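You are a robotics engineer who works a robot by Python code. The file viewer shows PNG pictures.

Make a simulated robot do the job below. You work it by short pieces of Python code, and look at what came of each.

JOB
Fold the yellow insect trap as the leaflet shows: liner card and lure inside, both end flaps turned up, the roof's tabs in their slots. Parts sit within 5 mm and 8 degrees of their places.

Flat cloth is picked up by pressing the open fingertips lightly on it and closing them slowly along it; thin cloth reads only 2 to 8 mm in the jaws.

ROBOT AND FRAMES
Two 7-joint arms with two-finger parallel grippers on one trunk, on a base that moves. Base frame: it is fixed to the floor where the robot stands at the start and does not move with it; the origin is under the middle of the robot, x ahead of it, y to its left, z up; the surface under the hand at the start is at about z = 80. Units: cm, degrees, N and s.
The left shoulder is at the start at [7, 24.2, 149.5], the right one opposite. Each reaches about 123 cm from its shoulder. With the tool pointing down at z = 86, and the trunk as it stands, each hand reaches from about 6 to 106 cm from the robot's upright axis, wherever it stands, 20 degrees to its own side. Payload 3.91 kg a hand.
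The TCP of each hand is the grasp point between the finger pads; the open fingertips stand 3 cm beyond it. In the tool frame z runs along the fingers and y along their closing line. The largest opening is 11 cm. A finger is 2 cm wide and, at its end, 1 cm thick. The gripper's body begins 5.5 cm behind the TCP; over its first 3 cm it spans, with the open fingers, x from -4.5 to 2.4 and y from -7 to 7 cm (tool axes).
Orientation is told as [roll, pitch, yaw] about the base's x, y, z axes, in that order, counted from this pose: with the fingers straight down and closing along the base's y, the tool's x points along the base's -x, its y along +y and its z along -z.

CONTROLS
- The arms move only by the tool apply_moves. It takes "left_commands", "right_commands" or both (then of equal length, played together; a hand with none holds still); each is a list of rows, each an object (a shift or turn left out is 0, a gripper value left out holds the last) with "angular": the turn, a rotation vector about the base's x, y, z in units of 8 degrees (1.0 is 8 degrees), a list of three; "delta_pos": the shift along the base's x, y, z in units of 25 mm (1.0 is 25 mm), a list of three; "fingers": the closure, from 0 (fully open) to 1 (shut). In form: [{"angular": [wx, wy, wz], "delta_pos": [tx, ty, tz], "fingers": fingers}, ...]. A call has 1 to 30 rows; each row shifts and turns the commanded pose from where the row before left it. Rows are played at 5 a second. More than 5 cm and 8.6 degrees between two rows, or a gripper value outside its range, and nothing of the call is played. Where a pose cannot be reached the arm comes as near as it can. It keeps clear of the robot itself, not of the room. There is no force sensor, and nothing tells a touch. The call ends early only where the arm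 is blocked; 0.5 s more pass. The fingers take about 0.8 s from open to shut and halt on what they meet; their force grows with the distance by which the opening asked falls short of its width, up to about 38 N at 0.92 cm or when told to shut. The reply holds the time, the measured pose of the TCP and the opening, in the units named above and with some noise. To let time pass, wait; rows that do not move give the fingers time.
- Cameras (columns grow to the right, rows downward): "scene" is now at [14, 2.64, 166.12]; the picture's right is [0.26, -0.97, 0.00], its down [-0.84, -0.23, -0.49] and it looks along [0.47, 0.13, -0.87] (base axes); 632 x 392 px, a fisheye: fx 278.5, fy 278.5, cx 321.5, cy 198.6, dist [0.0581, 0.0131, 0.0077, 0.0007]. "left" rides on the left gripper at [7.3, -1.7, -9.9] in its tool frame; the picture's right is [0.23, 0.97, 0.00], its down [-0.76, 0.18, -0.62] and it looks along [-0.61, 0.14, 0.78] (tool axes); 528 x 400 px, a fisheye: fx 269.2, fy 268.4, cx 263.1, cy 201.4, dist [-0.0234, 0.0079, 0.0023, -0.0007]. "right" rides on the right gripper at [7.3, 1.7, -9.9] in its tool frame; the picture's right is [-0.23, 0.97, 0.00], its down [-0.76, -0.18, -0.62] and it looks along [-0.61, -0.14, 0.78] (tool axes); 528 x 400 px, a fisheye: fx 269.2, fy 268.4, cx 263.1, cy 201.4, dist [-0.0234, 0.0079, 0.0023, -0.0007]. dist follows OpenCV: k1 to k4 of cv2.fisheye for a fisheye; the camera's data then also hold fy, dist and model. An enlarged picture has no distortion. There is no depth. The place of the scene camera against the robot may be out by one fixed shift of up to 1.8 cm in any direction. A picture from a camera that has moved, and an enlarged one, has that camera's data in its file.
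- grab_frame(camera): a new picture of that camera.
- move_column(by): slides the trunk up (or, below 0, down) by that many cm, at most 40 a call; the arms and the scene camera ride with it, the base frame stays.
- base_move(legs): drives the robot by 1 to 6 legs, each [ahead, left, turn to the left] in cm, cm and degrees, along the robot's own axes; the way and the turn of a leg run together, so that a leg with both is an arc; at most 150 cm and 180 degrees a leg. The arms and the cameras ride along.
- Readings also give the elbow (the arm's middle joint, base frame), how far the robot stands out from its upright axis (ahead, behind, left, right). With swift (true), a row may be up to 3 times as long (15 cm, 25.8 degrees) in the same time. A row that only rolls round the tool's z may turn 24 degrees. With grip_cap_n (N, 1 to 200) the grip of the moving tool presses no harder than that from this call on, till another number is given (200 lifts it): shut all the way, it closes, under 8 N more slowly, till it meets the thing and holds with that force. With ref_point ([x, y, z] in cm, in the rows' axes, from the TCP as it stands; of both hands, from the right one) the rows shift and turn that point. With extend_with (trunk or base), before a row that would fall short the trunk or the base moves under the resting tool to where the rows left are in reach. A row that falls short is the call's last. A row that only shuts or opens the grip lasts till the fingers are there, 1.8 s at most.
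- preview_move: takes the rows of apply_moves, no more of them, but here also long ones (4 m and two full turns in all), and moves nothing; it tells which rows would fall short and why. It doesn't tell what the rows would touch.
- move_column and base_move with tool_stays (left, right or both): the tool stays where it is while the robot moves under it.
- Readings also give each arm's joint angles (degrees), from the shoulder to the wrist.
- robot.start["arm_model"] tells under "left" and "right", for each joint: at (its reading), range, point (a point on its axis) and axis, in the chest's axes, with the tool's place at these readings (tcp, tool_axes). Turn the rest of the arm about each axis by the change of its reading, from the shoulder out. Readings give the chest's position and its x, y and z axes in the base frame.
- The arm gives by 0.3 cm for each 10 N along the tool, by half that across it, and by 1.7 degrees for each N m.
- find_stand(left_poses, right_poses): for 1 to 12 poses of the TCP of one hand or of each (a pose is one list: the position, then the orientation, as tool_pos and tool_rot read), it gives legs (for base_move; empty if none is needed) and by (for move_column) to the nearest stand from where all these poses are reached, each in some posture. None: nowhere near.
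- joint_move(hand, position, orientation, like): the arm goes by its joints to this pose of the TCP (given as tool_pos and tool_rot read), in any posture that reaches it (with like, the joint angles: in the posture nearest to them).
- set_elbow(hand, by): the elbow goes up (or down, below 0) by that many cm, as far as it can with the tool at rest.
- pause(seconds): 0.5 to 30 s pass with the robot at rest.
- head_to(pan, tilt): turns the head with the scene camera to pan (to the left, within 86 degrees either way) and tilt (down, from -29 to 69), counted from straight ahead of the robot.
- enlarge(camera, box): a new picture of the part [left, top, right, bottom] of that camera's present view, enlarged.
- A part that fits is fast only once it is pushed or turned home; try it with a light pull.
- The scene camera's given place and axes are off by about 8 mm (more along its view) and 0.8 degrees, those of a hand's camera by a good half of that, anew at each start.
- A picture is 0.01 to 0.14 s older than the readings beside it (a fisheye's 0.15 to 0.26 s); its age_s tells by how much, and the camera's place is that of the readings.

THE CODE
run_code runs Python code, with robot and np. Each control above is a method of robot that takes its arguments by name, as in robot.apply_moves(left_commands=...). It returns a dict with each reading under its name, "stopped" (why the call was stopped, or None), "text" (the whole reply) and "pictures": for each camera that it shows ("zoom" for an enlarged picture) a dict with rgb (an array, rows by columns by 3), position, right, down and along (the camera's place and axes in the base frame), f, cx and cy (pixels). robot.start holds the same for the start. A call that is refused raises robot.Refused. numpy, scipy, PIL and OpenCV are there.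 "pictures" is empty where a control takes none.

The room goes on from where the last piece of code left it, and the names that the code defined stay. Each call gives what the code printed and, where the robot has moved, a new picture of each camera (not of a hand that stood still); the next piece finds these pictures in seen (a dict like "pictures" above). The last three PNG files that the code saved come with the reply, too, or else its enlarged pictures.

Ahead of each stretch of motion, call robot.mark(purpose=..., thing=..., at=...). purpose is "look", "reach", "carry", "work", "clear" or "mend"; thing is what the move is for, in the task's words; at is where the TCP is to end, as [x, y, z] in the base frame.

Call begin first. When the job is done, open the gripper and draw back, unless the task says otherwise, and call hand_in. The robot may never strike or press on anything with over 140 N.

Request:
begin()

```text
The code runs in /workdir/runs/start0.
t: 0.0
left_tool_pos: [62.96, 57.21, 113.92]
left_tool_rot: [-0.1, 0.2, 0.0]
left_width: 11.02
left_joint angles: [19.3, 73.8, -26.0, 110.1, 73.4, -89.5, 26.4]
left_elbow: [15.64, 75.88, 134.85]
right_tool_pos: [75.5, -13.83, 106.0]
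right_tool_rot: [-0.1, 0.1, 0.0]
right_width: 10.98
right_joint angles: [31.2, 19.7, -31.8, 100.3, 34.9, -115.0, 37.2]
right_elbow: [36.46, -40.97, 106.98]
trunk travel left (down, up): [-94.0, 0.0]
robot x, y, heading: [0.47, -0.02, 0.0]
stands out: [82.3, 27.0, 85.3, 49.5]
chest position: [1.16, 0.44, 149.42]
chest axes: [[1.0, 0.0, -0.0076], [0.0, 1.0, -0.0033], [0.0076, 0.0033, 1.0]]
head pan, tilt: [15.1, 60.5]
at 0 s; pictures: scene, right, left
```

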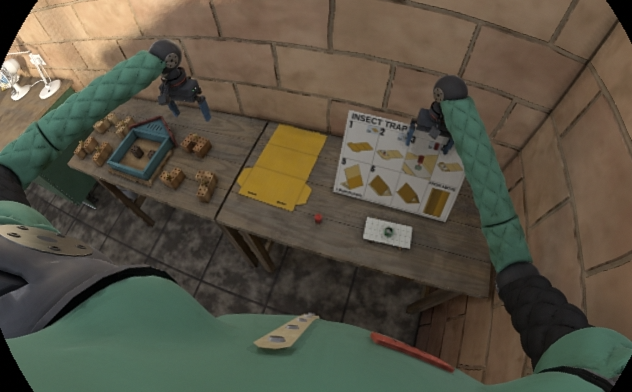

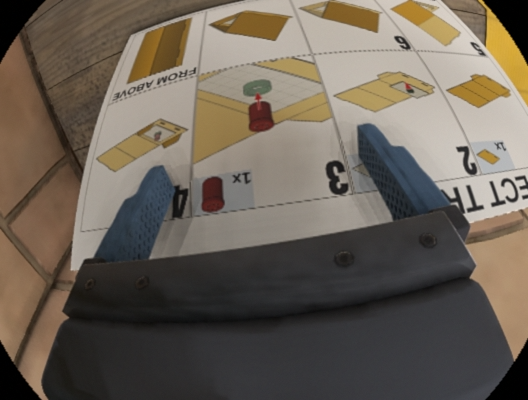

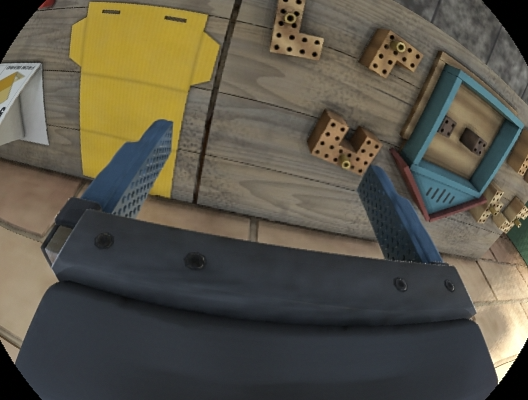

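```python
from PIL import Image
import cv2, os
print(os.getcwd())
print({k:(v if k not in('pictures','text','arm_model') else '') for k,v in robot.start.items()})
print(robot.start['arm_model'])
def z(cam,box,name=None):
    r=robot.enlarge(camera=cam,box=box)
    p=r['pictures']['zoom']
    if name: Image.fromarray(p['rgb']).save(name+'.png')
    print({k:v for k,v in p.items() if k!='rgb'},p['rgb'].shape)
    return p
zl=z('scene',[325,100,475,230],'leaf')
zb=z('scene',[225,115,345,230],'blank')
zc=z('scene',[300,190,420,270],'card')
```

```text
/workdir/runs/start0
{'stopped': None, 'text': '', 't': 0.0, 'left_tool_pos': [62.96, 57.21, 113.92], 'left_tool_rot': [-0.1, 0.2, 0.0], 'left_width': 11.02, 'left_joint angles': [19.3, 73.8, -26.0, 110.1, 73.4, -89.5, 26.4], 'left_elbow': [15.64, 75.88, 134.85], 'right_tool_pos': [75.5, -13.83, 106.0], 'right_tool_rot': [-0.1, 0.1, 0.0], 'right_width': 10.98, 'right_joint angles': [31.2, 19.7, -31.8, 100.3, 34.9, -115.0, 37.2], 'right_elbow': [36.46, -40.97, 106.98], 'trunk travel left (down, up)': [-94.0, 0.0], 'robot x, y, heading': [0.47, -0.02, 0.0], 'stands out': [82.3, 27.0, 85.3, 49.5], 'chest position': [1.16, 0.44, 149.42], 'chest axes': [[1.0, 0.0, -0.0076], [0.0, 1.0, -0.0033], [0.0076, 0.0033, 1.0]], 'head pan, tilt': [15.1, 60.5], 'pictures': '', 'arm_model': ''}
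{'left': {'at': [19.32, 73.81, -26.04, 110.11, 73.39, -89.53, 26.39], 'range': [[-66.0, 170.0], [-23.0, 147.0], [-147.0, 147.0], [2.0, 144.0], [-164.0, 164.0], [-115.0, 115.0], [-172.0, 172.0]], 'point': [[5.86, 15.1, 0.17], [5.86, 23.76, 0.2], [7.39, 39.35, -4.01], [14.62, 75.29, -14.17], [30.52, 71.37, -15.17], [60.91, 56.26, -15.12], [60.99, 56.29, -20.62]], 'axis': [[0.0, -1.0, -0.0033], [0.9411, -0.0011, 0.3381], [-0.0942, -0.9612, 0.2592], [-0.1214, -0.2473, -0.9613], [-0.8955, 0.4451, -0.0014], [-0.4451, -0.8954, -0.0108], [-0.0134, -0.0054, 0.9999]], 'slides': [False, False, False, False, False, False, False], 'tcp': [61.17, 56.36, -34.12], 'tool_axes': [[-0.9999, 0.0008, -0.0134], [0.0008, 1.0, 0.0054], [0.0134, 0.0054, -0.9999]]}, 'right': {'at': [31.21, 19.74, -31.75, 100.34, 34.85, -114.99, 37.25], 'range': [[-66.0, 170.0], [-23.0, 147.0], [-147.0, 147.0], [2.0, 144.0], [-164.0, 164.0], [-115.0, 115.0], [-172.0, 172.0]], 'point': [[5.86, -16.08, 0.07], [5.86, -24.74, 0.04], [13.87, -30.18, -12.98], [35.6, -41.03, -42.25], [49.38, -33.2, -38.03], [73.66, -14.65, -23.24], [73.73, -14.62, -28.74]], 'axis': [[0.0, -1.0, -0.0033], [-0.8513, 0.0017, -0.5247], [0.4938, -0.3351, -0.8024], [0.2973, -0.8021, 0.518], [0.7153, 0.5465, 0.4356], [0.6054, -0.7959, 0.0044], [0.0142, 0.0053, -0.9999]], 'slides': [False, False, False, False, False, False, False], 'tcp': [73.93, -14.54, -42.24], 'tool_axes': [[-0.9999, -0.0002, -0.0142], [-0.0003, 1.0, 0.0053], [0.0142, 0.0053, -0.9999]]}}
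{'position': array([ 14.  ,   2.64, 166.12]), 'right': array([ 0.2611, -0.9653,  0.0012]), 'down': array([-0.8437, -0.2288, -0.4857]), 'along': array([ 0.4691,  0.1258, -0.8741]), 'f': 1033.3, 'cx': -13.1, 'cy': 459.1, 'age_s': 0.254} (632, 632, 3)
{'position': array([ 14.  ,   2.64, 166.12]), 'right': array([ 0.2611, -0.9653,  0.0012]), 'down': array([-0.8437, -0.2288, -0.4857]), 'along': array([ 0.4691,  0.1258, -0.8741]), 'f': 1390.9, 'cx': 511.3, 'cy': 456.0, 'age_s': 0.254} (632, 632, 3)
{'position': array([ 14.  ,   2.64, 166.12]), 'right': array([ 0.2611, -0.9653,  0.0012]), 'down': array([-0.8437, -0.2288, -0.4857]), 'along': array([ 0.4691,  0.1258, -0.8741]), 'f': 1399.2, 'cx': 109.8, 'cy': 149.2, 'age_s': 0.254} (632, 632, 3)
at 0 s; pictures: leaf.png, blank.png, card.png
```

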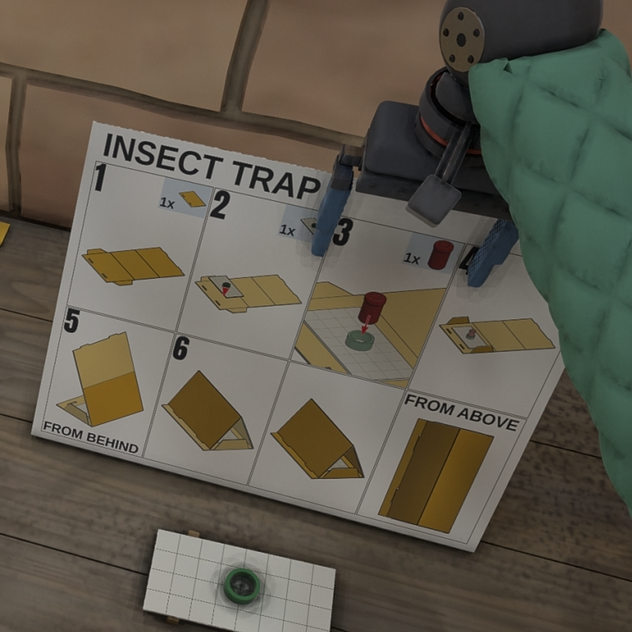

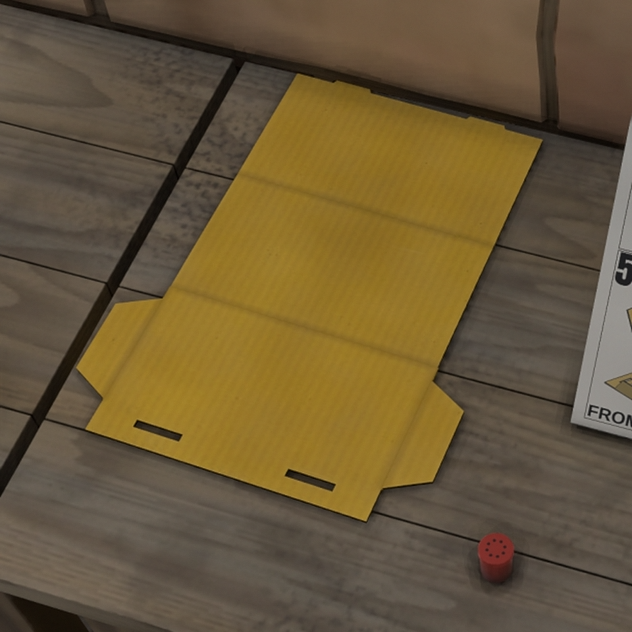

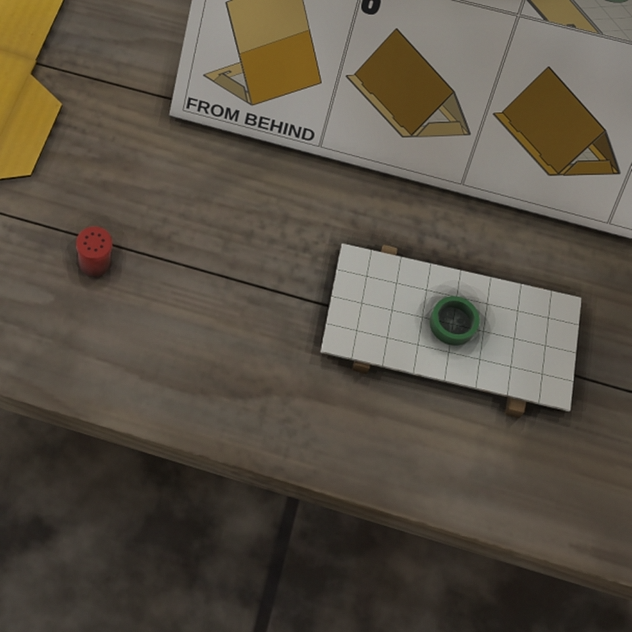

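```python
a=z('scene',[338,125,400,180],'l1')
a=z('scene',[332,160,394,205],'l2')
a=z('scene',[388,160,454,225],'l3')
```

```text
{'position': array([ 14.  ,   2.64, 166.12]), 'right': array([ 0.2611, -0.9653,  0.0012]), 'down': array([-0.8437, -0.2288, -0.4857]), 'along': array([ 0.4691,  0.1258, -0.8741]), 'f': 2357.6, 'cx': -100.8, 'cy': 719.8, 'age_s': 0.254} (632, 632, 3)
{'position': array([ 14.  ,   2.64, 166.12]), 'right': array([ 0.2611, -0.9653,  0.0012]), 'down': array([-0.8437, -0.2288, -0.4857]), 'along': array([ 0.4691,  0.1258, -0.8741]), 'f': 2357.6, 'cx': -42.8, 'cy': 455.9, 'age_s': 0.254} (632, 632, 3)
{'position': array([ 14.  ,   2.64, 166.12]), 'right': array([ 0.2611, -0.9653,  0.0012]), 'down': array([-0.8437, -0.2288, -0.4857]), 'along': array([ 0.4691,  0.1258, -0.8741]), 'f': 2357.6, 'cx': -571.6, 'cy': 371.7, 'age_s': 0.254} (632, 632, 3)
at 0 s; pictures: l1.png, l2.png, l3.png
```

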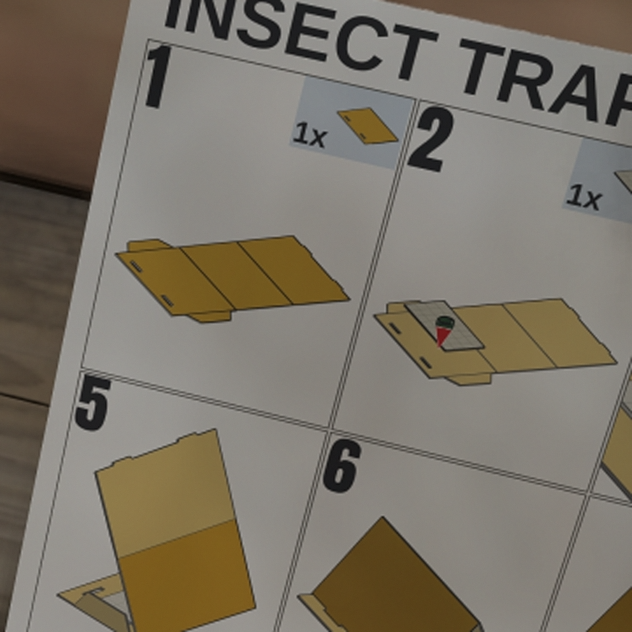

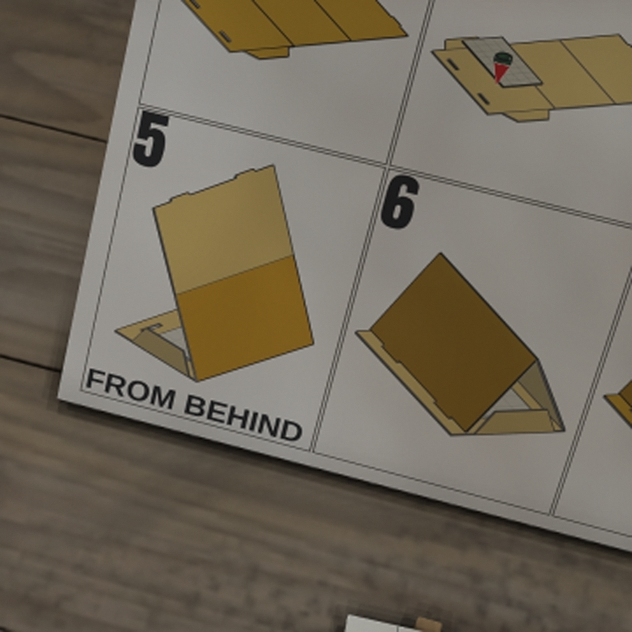

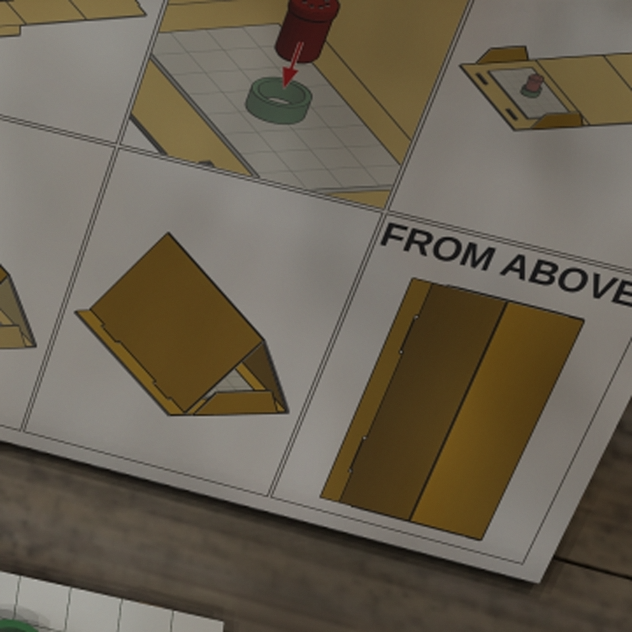

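```python
def zr(cam,box,name):
    p=z(cam,box)
    Image.fromarray(p['rgb'][::-1,::-1]).save(name+'.png'); return p
a=zr('right',[80,90,210,200],'r1')
a=zr('right',[320,30,450,130],'r2')
a=zr('right',[195,0,400,90],'r3')
```

```text
{'position': array([ 68.15, -12.22, 115.93]), 'right': array([ 2.278e-01,  9.737e-01, -9.000e-04]), 'down': array([ 0.7617, -0.1776,  0.6232]), 'along': array([ 0.6067, -0.1427, -0.7821]), 'f': 766.2, 'cx': 681.2, 'cy': 473.7, 'age_s': 0.184} (528, 528, 3)
{'position': array([ 68.15, -12.22, 115.93]), 'right': array([ 2.278e-01,  9.737e-01, -9.000e-04]), 'down': array([ 0.7617, -0.1776,  0.6232]), 'along': array([ 0.6067, -0.1427, -0.7821]), 'f': 642.0, 'cx': -141.6, 'cy': 660.8, 'age_s': 0.184} (528, 528, 3)
{'position': array([ 68.15, -12.22, 115.93]), 'right': array([ 2.278e-01,  9.737e-01, -9.000e-04]), 'down': array([ 0.7617, -0.1776,  0.6232]), 'along': array([ 0.6067, -0.1427, -0.7821]), 'f': 496.3, 'cx': 163.3, 'cy': 643.2, 'age_s': 0.184} (528, 528, 3)
at 0 s; pictures: r1.png, r2.png, r3.png
```

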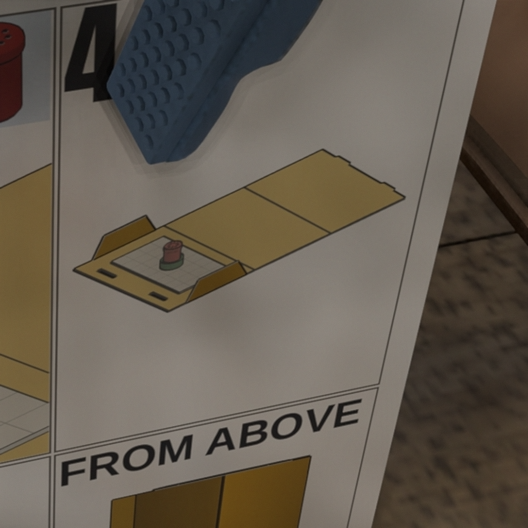

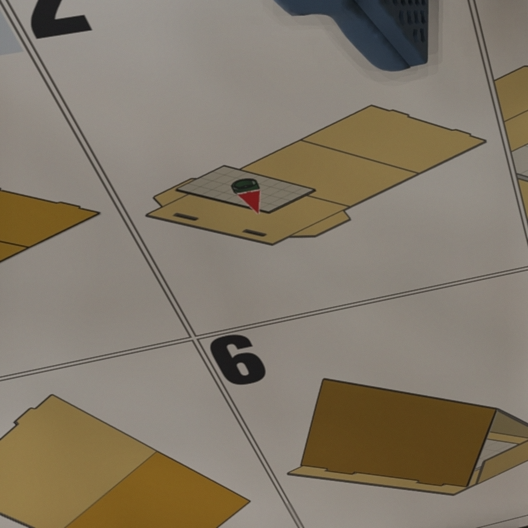

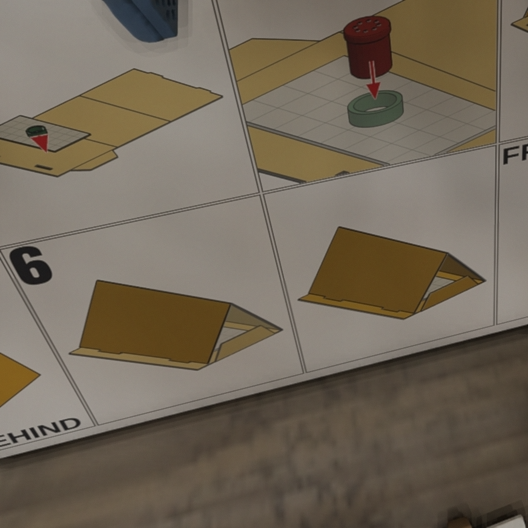

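```python
src='''
import numpy as np, cv2
from PIL import Image, ImageDraw
def camR(p): return np.array([p['right'],p['down'],p['along']],float)
def proj(p,X):
    X=np.atleast_2d(np.array(X,float)); c=(X-p['position'])@camR(p).T
    if p.get('dist') is not None:
        r=np.hypot(c[:,0],c[:,1]); th=np.arctan2(r,c[:,2]); k=p['dist']
        td=th*(1+k[0]*th**2+k[1]*th**4+k[2]*th**6+k[3]*th**8)
        s=td/np.maximum(r,1e-9)
        return np.stack([p['f']*c[:,0]*s+p['cx'],p.get('fy',p['f'])*c[:,1]*s+p['cy']],1)
    return np.stack([p['f']*c[:,0]/c[:,2]+p['cx'],p['f']*c[:,1]/c[:,2]+p['cy']],1)
def ray(p,u):
    x=(u[0]-p['cx'])/p['f']; y=(u[1]-p['cy'])/p.get('fy',p['f'])
    if p.get('dist') is not None:
        td=np.hypot(x,y); th=td; k=p['dist']
        for _ in range(30): th=td/(1+k[0]*th**2+k[1]*th**4+k[2]*th**6+k[3]*th**8)
        d=np.array([x/td*np.sin(th),y/td*np.sin(th),np.cos(th)])
    else: d=np.array([x,y,1.])
    d=d@camR(p); return d/np.linalg.norm(d)
def hit(p,u,z):
    d=ray(p,u); return p['position']+d*(z-p['position'][2])/d[2]
def tri(obs):
    A=np.zeros((3,3));b=np.zeros(3)
    for p,u in obs:
        d=ray(p,u);M=np.eye(3)-np.outer(d,d);A+=M;b+=M@p['position']
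    X=np.linalg.solve(A,b)
    return X,[round(float(np.linalg.norm(np.cross(X-p['position'],ray(p,u)))),2) for p,u in obs]
def rect(p,x0,x1,y0,y1,z,s=20,name=None,grid=5):
    H=int((x1-x0)*s);W=int((y1-y0)*s)
    xs=x1-np.arange(H)/s; ys=y1-np.arange(W)/s
    X,Y=np.meshgrid(xs,ys,indexing='ij')
    uv=proj(p,np.stack([X.ravel(),Y.ravel(),np.full(X.size,z)],1)).reshape(H,W,2).astype(np.float32)
    im=cv2.remap(p['rgb'],uv[...,0],uv[...,1],cv2.INTER_CUBIC)
    I=Image.fromarray(im);d=ImageDraw.Draw(I)
    if grid:
        for x in range(int(np.ceil(x0/grid))*grid,int(x1)+1,grid):
            d.text((0,(x1-x)*s),str(x),fill='white')
            for y in range(int(np.ceil(y0/grid))*grid,int(y1)+1,grid):
                u,v=(y1-y)*s,(x1-x)*s
                d.line([u-3,v,u+3,v],fill='cyan');d.line([u,v-3,u,v+3],fill='cyan')
        for y in range(int(np.ceil(y0/grid))*grid,int(y1)+1,grid): d.text(((y1-y)*s,0),str(y),fill='white')
    if name: I.save(name+'.png')
    return im
'''
open('h.py','w').write(src); exec(src)
S0=robot.start['pictures']
print({k:v for k,v in S0['left'].items() if k!='rgb'})
zlb=z('left',[60,0,250,200])
rect(zb,40,90,8,48,80,18,'a')
rect(zlb,40,90,8,48,80,18,'b')
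Image.fromarray(zlb['rgb']).save('c.png')
```

```text
{'position': array([ 55.76,  55.55, 123.88]), 'right': array([-0.2268,  0.9739, -0.0016]), 'down': array([0.7626, 0.1787, 0.6217]), 'along': array([ 0.6058,  0.1398, -0.7832]), 'f': 269.2, 'cx': 263.1, 'cy': 201.4, 'fy': 268.4, 'dist': array([-0.0234,  0.0079,  0.0023, -0.0007]), 'model': 'fisheye', 'age_s': 0.177}
{'position': array([ 55.76,  55.55, 123.88]), 'right': array([-0.2268,  0.9739, -0.0016]), 'down': array([0.7626, 0.1787, 0.6217]), 'along': array([ 0.6058,  0.1398, -0.7832]), 'f': 402.4, 'cx': 540.1, 'cy': 530.0, 'age_s': 0.177} (528, 528, 3)
at 0 s; pictures: a.png, b.png, c.png
```

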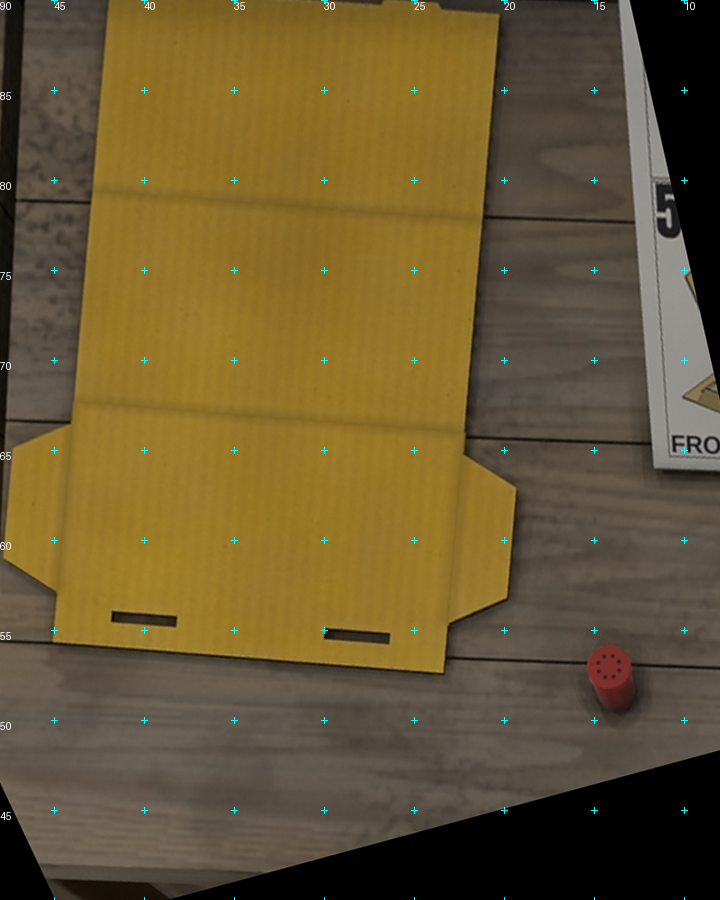

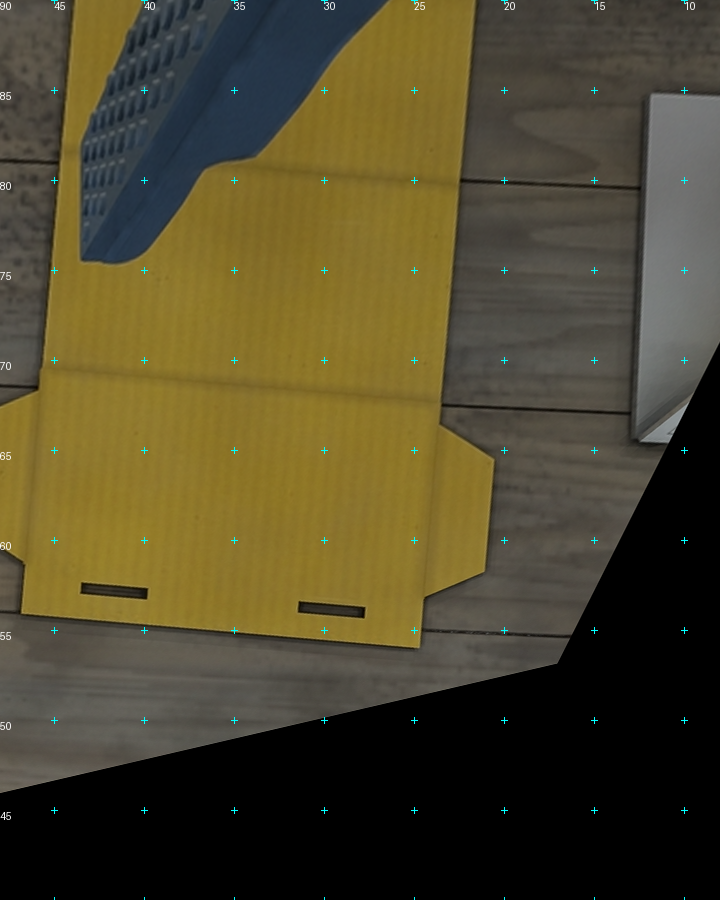

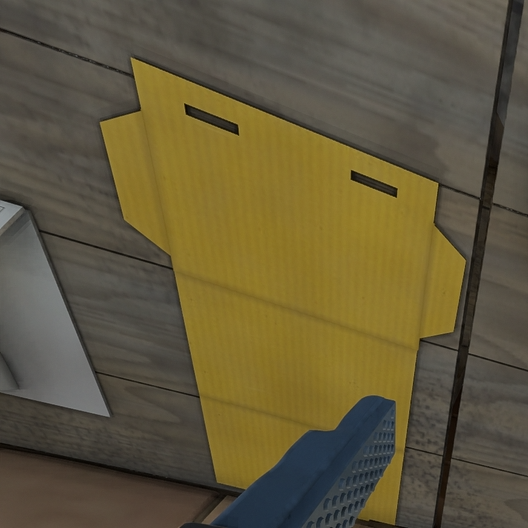

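```python
a=z('scene',[270,170,320,220],'a')
b=z('scene',[268,110,332,160],'b')
c=z('left',[55,0,135,80],'c')
```

```text
{'position': array([ 14.  ,   2.64, 166.12]), 'right': array([ 0.2611, -0.9653,  0.0012]), 'down': array([-0.8437, -0.2288, -0.4857]), 'along': array([ 0.4691,  0.1258, -0.8741]), 'f': 2357.6, 'cx': 542.8, 'cy': 346.9, 'age_s': 0.254} (632, 632, 3)
{'position': array([ 14.  ,   2.64, 166.12]), 'right': array([ 0.2611, -0.9653,  0.0012]), 'down': array([-0.8437, -0.2288, -0.4857]), 'along': array([ 0.4691,  0.1258, -0.8741]), 'f': 2357.6, 'cx': 505.4, 'cy': 869.9, 'age_s': 0.254} (632, 632, 3)
{'position': array([ 55.76,  55.55, 123.88]), 'right': array([-0.2268,  0.9739, -0.0016]), 'down': array([0.7626, 0.1787, 0.6217]), 'along': array([ 0.6058,  0.1398, -0.7832]), 'f': 644.0, 'cx': 891.7, 'cy': 869.5, 'age_s': 0.177} (528, 528, 3)
at 0 s; pictures: a.png, b.png, c.png
```

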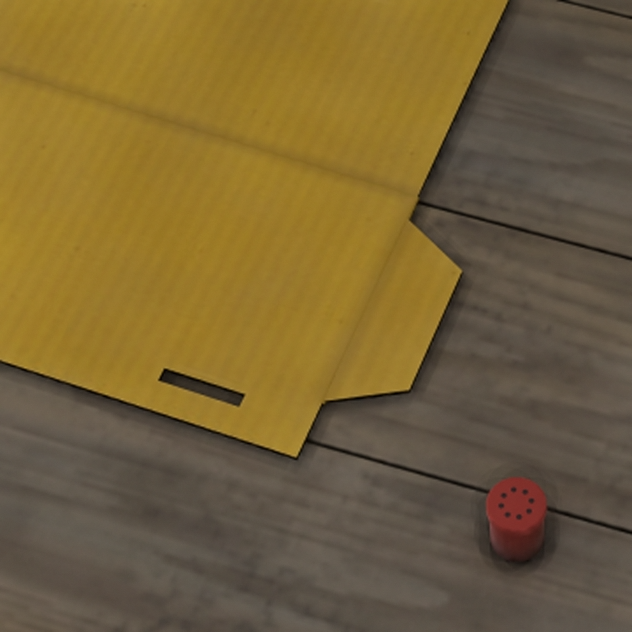

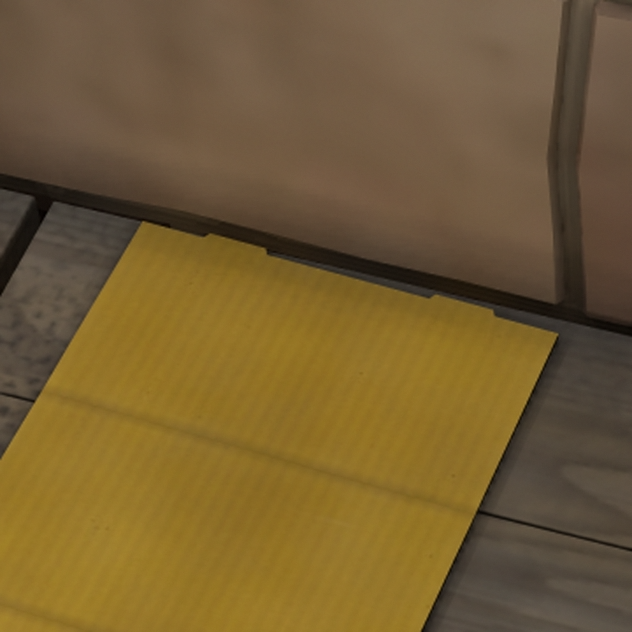

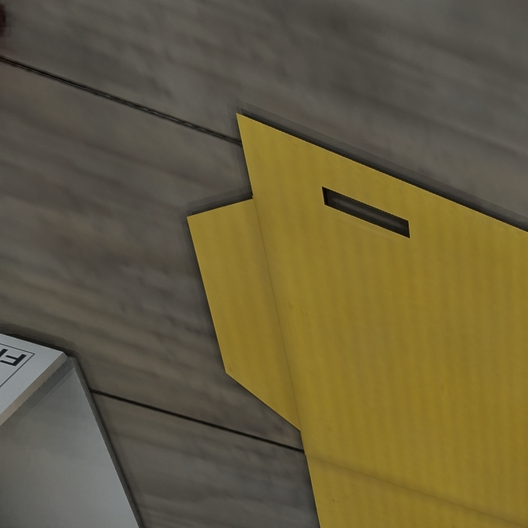

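```python
a=z('scene',[358,205,418,260],'a')
b=z('scene',[228,155,278,205],'b')
c=z('left',[170,10,250,100],'c')
```

```text
{'position': array([ 14.  ,   2.64, 166.12]), 'right': array([ 0.2611, -0.9653,  0.0012]), 'down': array([-0.8437, -0.2288, -0.4857]), 'along': array([ 0.4691,  0.1258, -0.8741]), 'f': 2357.6, 'cx': -267.7, 'cy': 16.2, 'age_s': 0.254} (632, 632, 3)
{'position': array([ 14.  ,   2.64, 166.12]), 'right': array([ 0.2611, -0.9653,  0.0012]), 'down': array([-0.8437, -0.2288, -0.4857]), 'along': array([ 0.4691,  0.1258, -0.8741]), 'f': 2357.6, 'cx': 912.5, 'cy': 479.6, 'age_s': 0.254} (632, 632, 3)
{'position': array([ 55.76,  55.55, 123.88]), 'right': array([-0.2268,  0.9739, -0.0016]), 'down': array([0.7626, 0.1787, 0.6217]), 'along': array([ 0.6058,  0.1398, -0.7832]), 'f': 994.9, 'cx': 513.4, 'cy': 924.2, 'age_s': 0.177} (528, 528, 3)
at 0 s; pictures: a.png, b.png, c.png
```

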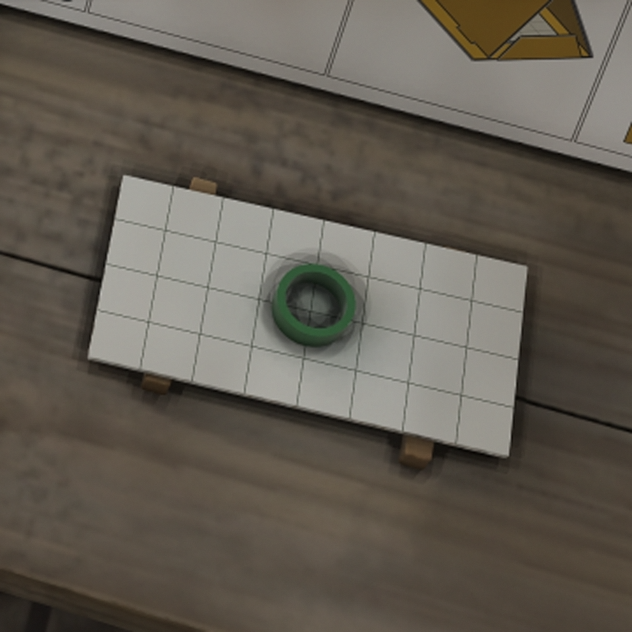

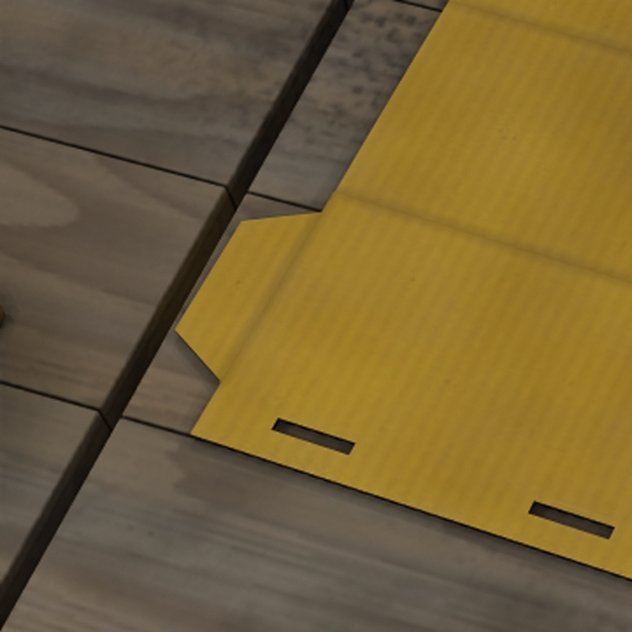

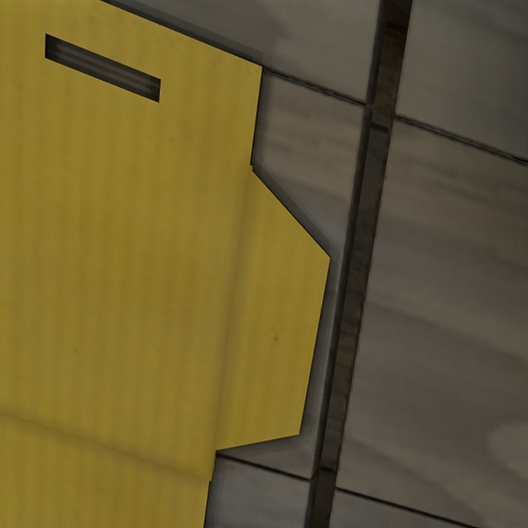

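```python
zfl=z('scene',[160,75,220,130],'a')
zfr=z('scene',[400,112,460,165],'b')
zf=z('left',[60,100,200,240],'c')
from scipy.spatial.transform import Rotation as Ro
R0=np.diag([-1.,1,-1])
def toolR(rot): return Ro.from_euler('xyz',rot,degrees=True).as_matrix()@R0
def rotof(R): return Ro.from_matrix(R@R0.T).as_euler('xyz',degrees=True)
for h,p in(('left',zfl),('right',zfr)):
    P=np.array(robot.start[h+'_tool_pos']);R=toolR(robot.start[h+'_tool_rot'])
    pts=np.array([[x,y,3] for y in(-5.5,5.5) for x in(-1,0,1)])
    print(h,proj(p,P+pts@R.T).round())
    print(proj(S0[h],P+pts@R.T).round(1))
    if h=='left': print(proj(zf,P+pts@R.T).round(1))
```

```text
{'position': array([ 14.  ,   2.64, 166.12]), 'right': array([ 0.2611, -0.9653,  0.0012]), 'down': array([-0.8437, -0.2288, -0.4857]), 'along': array([ 0.4691,  0.1258, -0.8741]), 'f': 2156.4, 'cx': 1461.3, 'cy': 1155.5, 'age_s': 0.254} (632, 632, 3)
{'position': array([ 14.  ,   2.64, 166.12]), 'right': array([ 0.2611, -0.9653,  0.0012]), 'down': array([-0.8437, -0.2288, -0.4857]), 'along': array([ 0.4691,  0.1258, -0.8741]), 'f': 2357.6, 'cx': -672.2, 'cy': 866.2, 'age_s': 0.254} (632, 632, 3)
{'position': array([ 55.76,  55.55, 123.88]), 'right': array([-0.2268,  0.9739, -0.0016]), 'down': array([0.7626, 0.1787, 0.6217]), 'along': array([ 0.6058,  0.1398, -0.7832]), 'f': 671.7, 'cx': 689.4, 'cy': 374.7, 'age_s': 0.177} (528, 528, 3)
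left [[509. 420.]
 [496. 439.]
 [482. 458.]
 [237. 365.]
 [222. 383.]
 [208. 401.]]
[[165.8 158. ]
 [166.4 142.8]
 [167.3 126.6]
 [345.8 192.7]
 [352.2 179.8]
 [358.8 166.2]]
[[432.1 259.7]
 [431.8 218.1]
 [431.4 172.7]
 [903.2 352.1]
 [921.4 318.3]
 [941.1 281.8]]
right [[408. 374.]
 [407. 396.]
 [406. 418.]
 [ 89. 312.]
 [ 86. 332.]
 [ 83. 354.]]
[[182.4 194.4]
 [176.1 181.6]
 [169.5 168.1]
 [361.9 159.9]
 [361.3 144.8]
 [360.5 128.8]]
at 0 s; pictures: a.png, b.png, c.png
```

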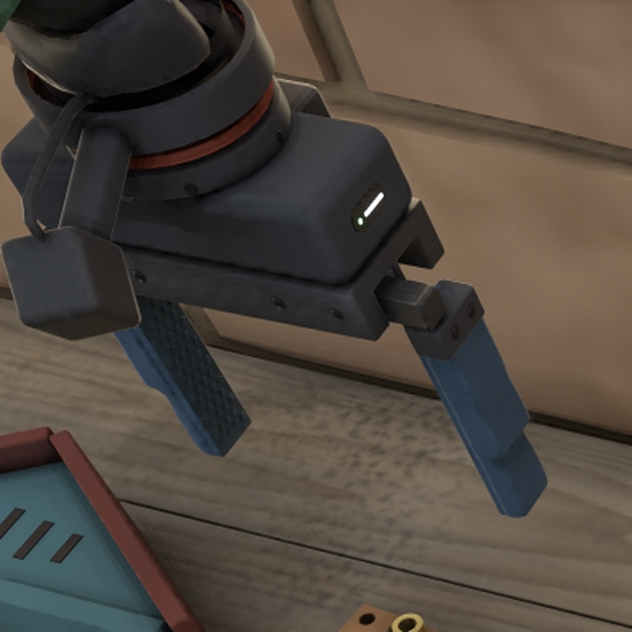

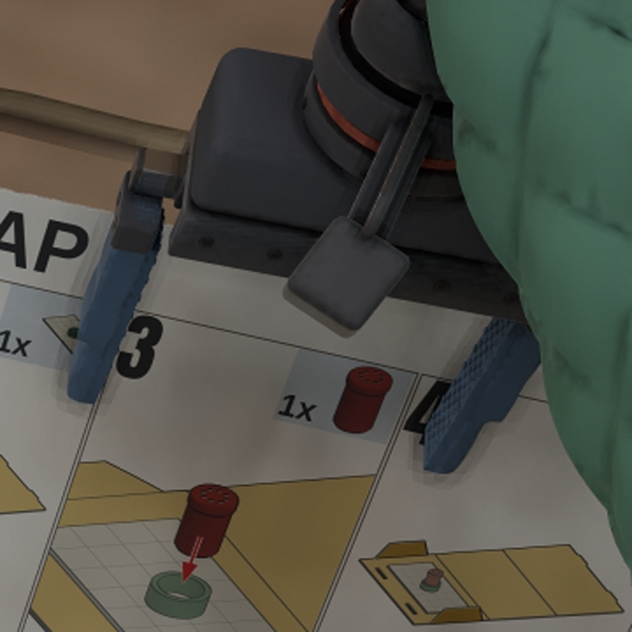

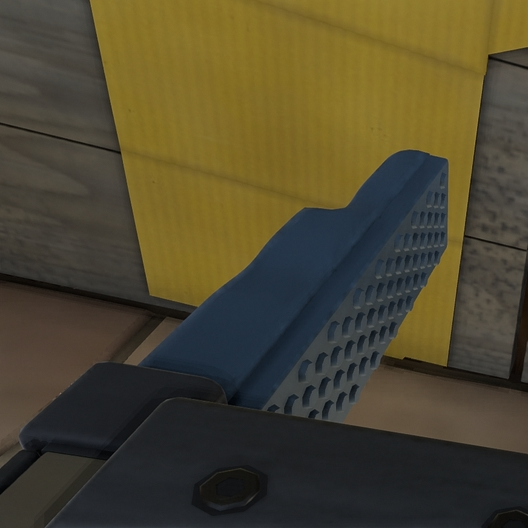

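```python
def Z(cam,box,name=None):
    p=robot.enlarge(camera=cam,box=[int(round(v)) for v in box])['pictures']['zoom']; p['cam']=cam
    if name: Image.fromarray(p['rgb']).save(name+'.png')
    return p
def yel(p):
    im=p['rgb'].astype(np.float32); return (im[...,0]+im[...,1])/2-im[...,2]
def polys(p,th=None,eps=2.0,minA=150):
    Y=cv2.GaussianBlur(yel(p),(0,0),0.8)
    if th is None: th=0.5*(np.percentile(Y[Y>60],50)+12)
    m=(Y>th).astype(np.uint8)
    cs,_=cv2.findContours(m,cv2.RETR_LIST,cv2.CHAIN_APPROX_NONE)
    out=[]
    for c in cs:
        if cv2.contourArea(c)<minA: continue
        ap=cv2.approxPolyDP(c,eps,True)[:,0]; c=c[:,0]
        idx=[int(np.where((c==a).all(1))[0][0]) for a in ap]; L=[]
        for i in range(len(idx)):
            a,b=idx[i],idx[(i+1)%len(idx)]
            seg=c[a:b+1] if b>a else np.vstack([c[a:],c[:b+1]])
            k=min(3,len(seg)//4); seg=seg[k:len(seg)-k].astype(np.float32)
            L.append(cv2.fitLine(seg,cv2.DIST_L2,0,.01,.01).ravel())
        P=[]
        for i in range(len(L)):
            l1,l2=L[i-1],L[i]; A=np.array([l1[:2],-l2[:2]]).T
            if abs(np.linalg.det(A))<0.15: P.append(ap[i].astype(float)); continue
            t=np.linalg.solve(A,l2[2:]-l1[2:]); P.append(l1[2:]+t[0]*l1[:2])
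        out.append(np.array(P))
    return out
sb=Z('scene',[232,118,332,218],'a'); lb=Z('left',[62,0,228,205],'b')
for p in (sb,lb):
    print(p['f'])
    for P in polys(p): print(P.round(1).tolist())
```

```text
1676.1
[[293.79998779296875, 533.7999877929688], [297.29998779296875, 527.0], [301.70001220703125, 527.0], [353.3999938964844, 543.7000122070312], [355.6000061035156, 547.2000122070312], [351.29998779296875, 554.2999877929688], [296.3999938964844, 536.4000244140625]]
[[112.0, 472.8999938964844], [116.30000305175781, 467.0], [171.6999969482422, 485.1000061035156], [166.8000030517578, 493.0], [163.3000030517578, 493.0], [112.0, 476.3999938964844]]
[[309.5, 50.8], [147.9, 321.1], [90.2, 327.5], [42.6, 404.5], [76.0, 441.8], [53.6, 478.5], [392.1, 589.5], [410.9, 549.3], [472.0, 541.5], [477.0, 532.0], [509.6, 457.2], [470.9, 419.8], [604.1, 130.5], [565.0, 120.0], [554.4, 112.7], [518.3, 103.0], [512.8, 105.9], [399.2, 75.4], [394.6, 69.8], [358.1, 59.6], [351.7, 62.2]]
398.8
[[361.0, 166.0], [363.20001220703125, 163.8000030517578], [408.0, 181.8000030517578], [408.0, 188.5], [405.3999938964844, 191.10000610351562], [361.0, 173.6999969482422]]
[[194.8, 96.5], [249.4, 118.3], [252.6, 130.4], [241.0, 127.0], [197.9, 109.6]]
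[[143.5, 52.7], [154.7, 105.5], [114.0, 116.6], [114.0, 120.5], [137.1, 213.0], [183.7, 249.2], [229.3, 472.4], [256.4, 479.1], [283.9, 457.6], [311.7, 426.7], [321.2, 419.8], [342.6, 421.3], [370.0, 389.9], [381.2, 385.3], [391.0, 387.0], [407.0, 392.3], [407.0, 443.5], [369.7, 507.9], [404.6, 513.5], [428.4, 330.6], [462.8, 323.9], [475.0, 255.3], [474.1, 252.6], [442.9, 217.3], [447.9, 177.4]]
at 0 s; pictures: a.png, b.png
```

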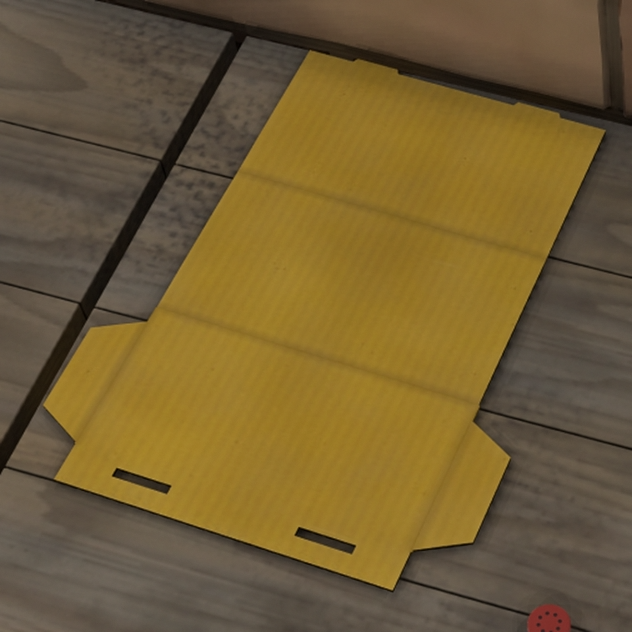

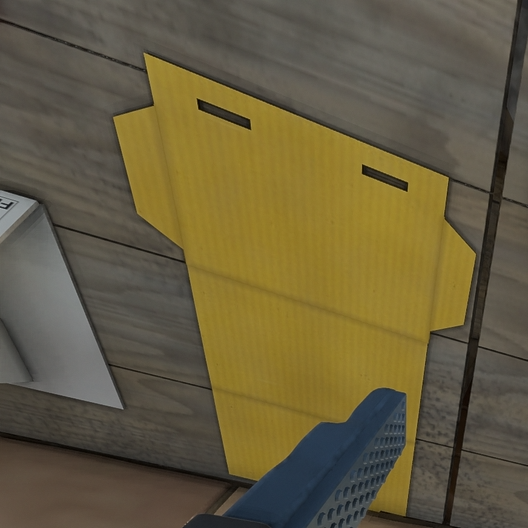

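```python
fl1=Z('left',[135,105,205,175]);fl2=Z('left',[335,150,405,220]);fr1=Z('right',[135,150,205,220]);fr2=Z('right',[330,110,400,180])
Image.fromarray(np.vstack([np.hstack([fl1['rgb'],fl2['rgb']]),np.hstack([fr1['rgb'],fr2['rgb']])])).save('a.png')
for h,ps in(('left',(fl1,fl2)),('right',(fr1,fr2))):
    P=np.array(robot.start[h+'_tool_pos']);R=toolR(robot.start[h+'_tool_rot'])
    for p,y in zip(ps,(-5.5,5.5)):
        print(h,y,p['f'],proj(p,P+np.array([[1,y,3],[-1,y,3]])@R.T).round(1).tolist())
rl=Z('right',[100,0,480,380],'b'); sl=Z('scene',[328,105,468,225],'c')
```

```text
left -5.5 1616.7 [[263.1, 192.2], [264.6, 401.6]]
left 5.5 1646.4 [[164.8, 150.6], [71.9, 323.1]]
right -5.5 1725.9 [[276.5, 155.7], [372.4, 334.8]]
right 5.5 1578.7 [[214.3, 178.2], [212.2, 380.7]]
at 0 s; pictures: a.png, b.png, c.png
```

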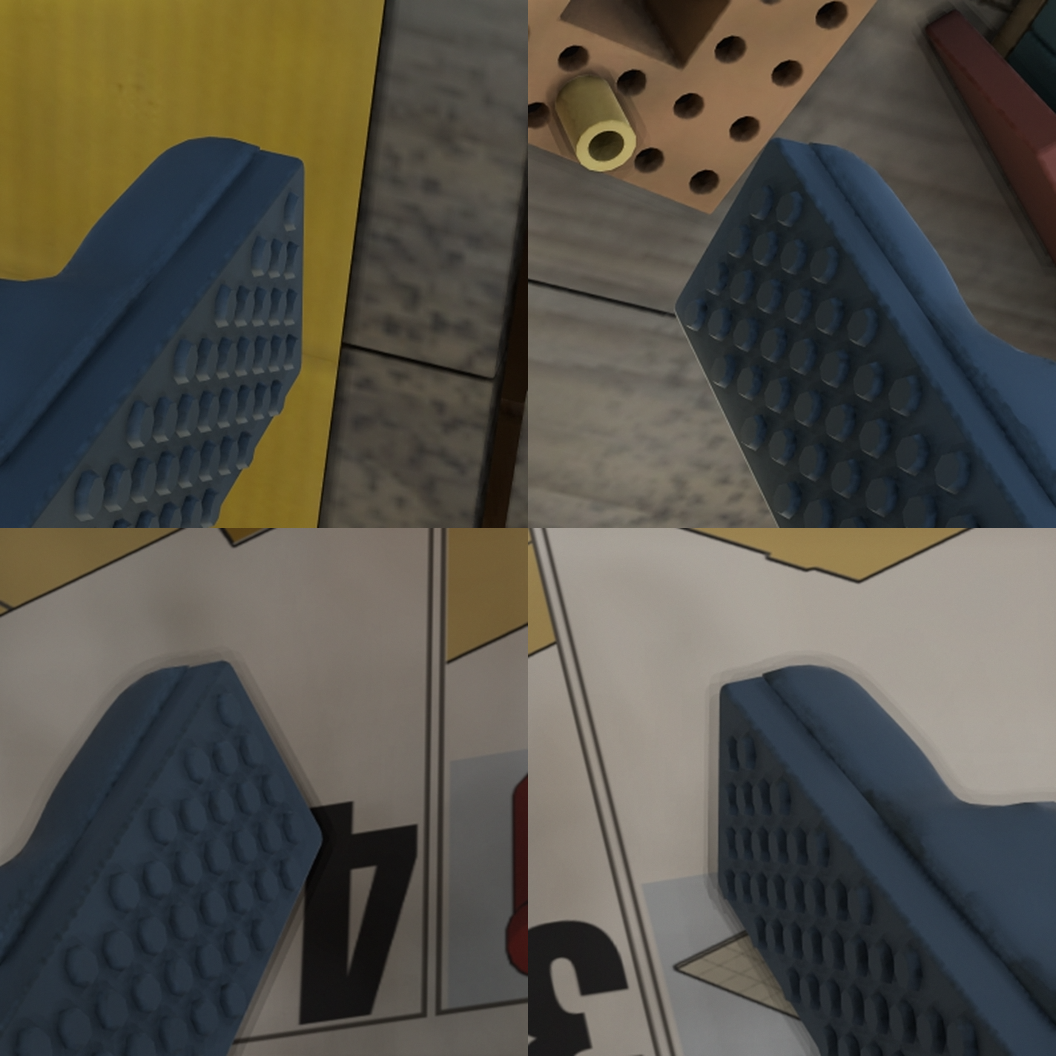

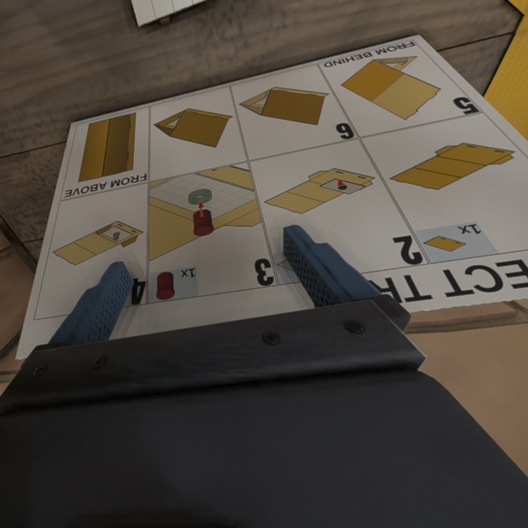

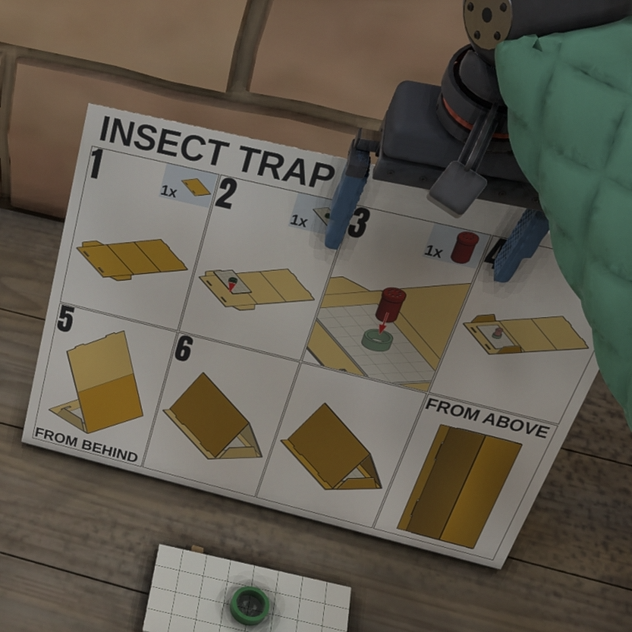

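```python
from scipy.optimize import least_squares
np.set_printoptions(precision=2,suppress=True,linewidth=150)
for p,c in((zfl,'scene'),(zfr,'scene'),(zb,'scene'),(zc,'scene'),(zl,'scene'),(zlb,'left')): p['cam']=c
for c in S0: S0[c]['cam']=c
CAL={c:np.zeros(6) for c in('scene','left','right')}
def cor(p,cal=None):
    k=(cal or CAL)[p['cam']]; R=camR(p); q=dict(p)
    R2=Ro.from_rotvec(np.radians(k[3:])).as_matrix()@R
    q['position']=p['position']+k[:3]@R; q['right'],q['down'],q['along']=R2; return q
def pose(r,h): return np.array(r[h+'_tool_pos']),toolR(r[h+'_tool_rot']),r[h+'_width']
PL,PR=pose(robot.start,'left'),pose(robot.start,'right')
FOBS=[(fl1,PL,1,-1,(304,160),3),(fl1,PL,-1,-1,(303,372),4),(fl2,PL,1,1,(247,137),3),(fl2,PL,-1,1,(147,308),3),
(fr1,PR,1,-1,(228,132),3),(fr1,PR,-1,-1,(324,310),3),(fr2,PR,1,1,(192,158),3),(fr2,PR,-1,1,(191,357),4),
(zfl,PL,1,1,(221,457),3),(zfl,PL,-1,1,(251,420),3),(zfr,PR,1,-1,(423,470),3),(zfr,PR,1,1,(96,403),3)]
POBS={'NR':[(sb,(392.6,590.2)),(lb,(143.5,52.2))],'NL':[(sb,(53.2,478.8)),(lb,(448.3,177))],
'Rr1':[(sb,(410.9,549.3)),(lb,(154.7,105.5))],'Ro1':[(sb,(472.3,541.8)),(lb,(113.2,116.6))],'Ro2':[(sb,(510,457.2)),(lb,(137,213.2))],'Rr2':[(sb,(471.2,419.8)),(lb,(183.5,249.2))],
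'Lr1':[(sb,(75.7,441.8)),(lb,(443.2,217.3))],'Lo1':[(sb,(42.2,404.5)),(lb,(475.6,253.6))],'Lo2':[(sb,(90,327.2)),(lb,(463,324.2))],'Lr2':[(sb,(147.7,320.8)),(lb,(428.6,330.8))],
'FR':[(sb,(604.5,130.2)),(lb,(229.1,472.7))],'FL':[(sb,(309.3,50.4)),(lb,(404.8,513.8))],
'g1':[(sl,(180,330)),(rl,(360,138))],'g2':[(sl,(300,362)),(rl,(249,160))],'g3':[(sl,(429,395)),(rl,(148,180))],'g4':[(sl,(22,442)),(rl,(418,35))],'g5':[(sl,(501,569)),(rl,(71,122))],'cFR':[(sl,(351,587)),(rl,(139,26))]}
PLANE=['NR','NL','Rr1','Rr2','Lr1','Lr2']
def BA(verbose=True):
    global CAL,PTS,FG
    names=list(POBS); X0=np.array([tri([(cor(p),u) for p,u in POBS[n]])[0] for n in names])
    def un(v): return {c:v[6*i:6*i+6] for i,c in enumerate(('scene','left','right'))},v[18:21],v[21],v[22:].reshape(-1,3)
    def f(v):
        cal,fg,zp,X=un(v); r=[cal['scene']/np.array([1.2,1.2,1.3,.5,.5,.5]),cal['left']/np.array([.3,.3,.35,.3,.3,.3]),cal['right']/np.array([.3,.3,.35,.3,.3,.3]),fg/0.1]
        for p,(P,R,w),sx,sy,u,s in FOBS:
            r.append((proj(cor(p,cal),P+R@np.array([sx*(1+fg[0]),sy*(w/2+fg[1]),3+fg[2]]))[0]-u)/s)
        for n,x in zip(names,X):
            for p,u in POBS[n]: r.append((proj(cor(p,cal),x)[0]-u)/1.0)
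            if n in PLANE: r.append([(x[2]-zp)/0.02])
        return np.concatenate(r)
    v0=np.concatenate([CAL['scene'],CAL['left'],CAL['right'],np.zeros(3),[80.3],X0.ravel()])
    s=least_squares(f,v0,loss='soft_l1',f_scale=2); CAL,FG,zp,X=un(s.x); PTS=dict(zip(names,X))
    cov=np.linalg.inv(s.jac.T@s.jac); sd=np.sqrt(np.diag(cov))
    print(CAL,FG,'plane',zp,'+-',sd[21],'rms',np.sqrt(np.mean(s.fun**2)))
    if verbose:
        for i,n in enumerate(names): print(n,PTS[n],sd[22+3*i:25+3*i])
    return s
s=BA(); print(s.fun[21:45])
```

```text
{'scene': array([-0.42, -1.26,  0.16, -0.46,  0.09, -0.15]), 'left': array([-0.55,  0.15,  0.32, -0.01, -0.05,  0.13]), 'right': array([ 0.31,  0.17,  0.13,  0.05, -0.09,  0.33])} [-0.03  0.08 -0.  ] plane 80.27068417216404 +- 0.2476862423251442 rms 0.3486286921078192
NR [54.54 24.54 80.27] [0.14 0.09 0.25]
NL [56.38 46.47 80.27] [0.14 0.1  0.25]
Rr1 [57.35 24.33 80.27] [0.15 0.08 0.25]
Ro1 [58.75 21.   80.3 ] [0.16 0.08 0.27]
Ro2 [64.91 20.47 80.29] [0.17 0.08 0.28]
Rr2 [66.87 23.5  80.27] [0.17 0.08 0.25]
Lr1 [59.16 46.22 80.27] [0.14 0.1  0.25]
Lo1 [61.13 49.27 80.27] [0.15 0.11 0.27]
Lo2 [67.29 48.73 80.28] [0.17 0.12 0.29]
Lr2 [68.7  45.41 80.27] [0.17 0.11 0.25]
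FR [91.55 21.45 80.27] [0.26 0.11 0.34]
FL [93.28 43.26 80.31] [0.31 0.15 0.38]
g1 [72.46  1.44 92.53] [0.13 0.09 0.22]
g2 [71.98 -8.47 92.3 ] [0.13 0.07 0.26]
g3 [ 71.44 -18.71  92.28] [0.14 0.11 0.29]
g4 [66.1  12.72 80.06] [0.16 0.11 0.31]
g5 [ 64.21 -29.26  80.45] [0.15 0.18 0.34]
cFR [ 58.91 -17.05  81.18] [0.13 0.1  0.28]
[ 0.07  0.59 -0.3   0.19 -0.31 -0.52  0.15 -0.15  0.    0.19  0.24  0.07  0.05 -0.33 -0.07  0.21 -0.11 -0.15 -0.69  0.14  0.38 -0.06  0.03  0.71]
at 0 s; pictures: none, as the robot has not moved
```

```python
p4=Z('right',[92,112,190,180]); Image.fromarray(p4['rgb'][::-1,::-1]).resize((1056,1056),Image.BICUBIC).save('a.png'); print(p4['f'])
p4b=Z('right',[132,112,192,160]); Image.fromarray(p4b['rgb'][::-1,::-1]).resize((1056,1056),Image.BICUBIC).save('b.png');print(p4b['f'])
p3=Z('right',[185,45,340,175]); Image.fromarray(p3['rgb'][::-1,::-1]).resize((1056,1056),Image.BICUBIC).save('c.png')
```

```text
1046.3
1857.2
at 0 s; pictures: a.png, b.png, c.png
```

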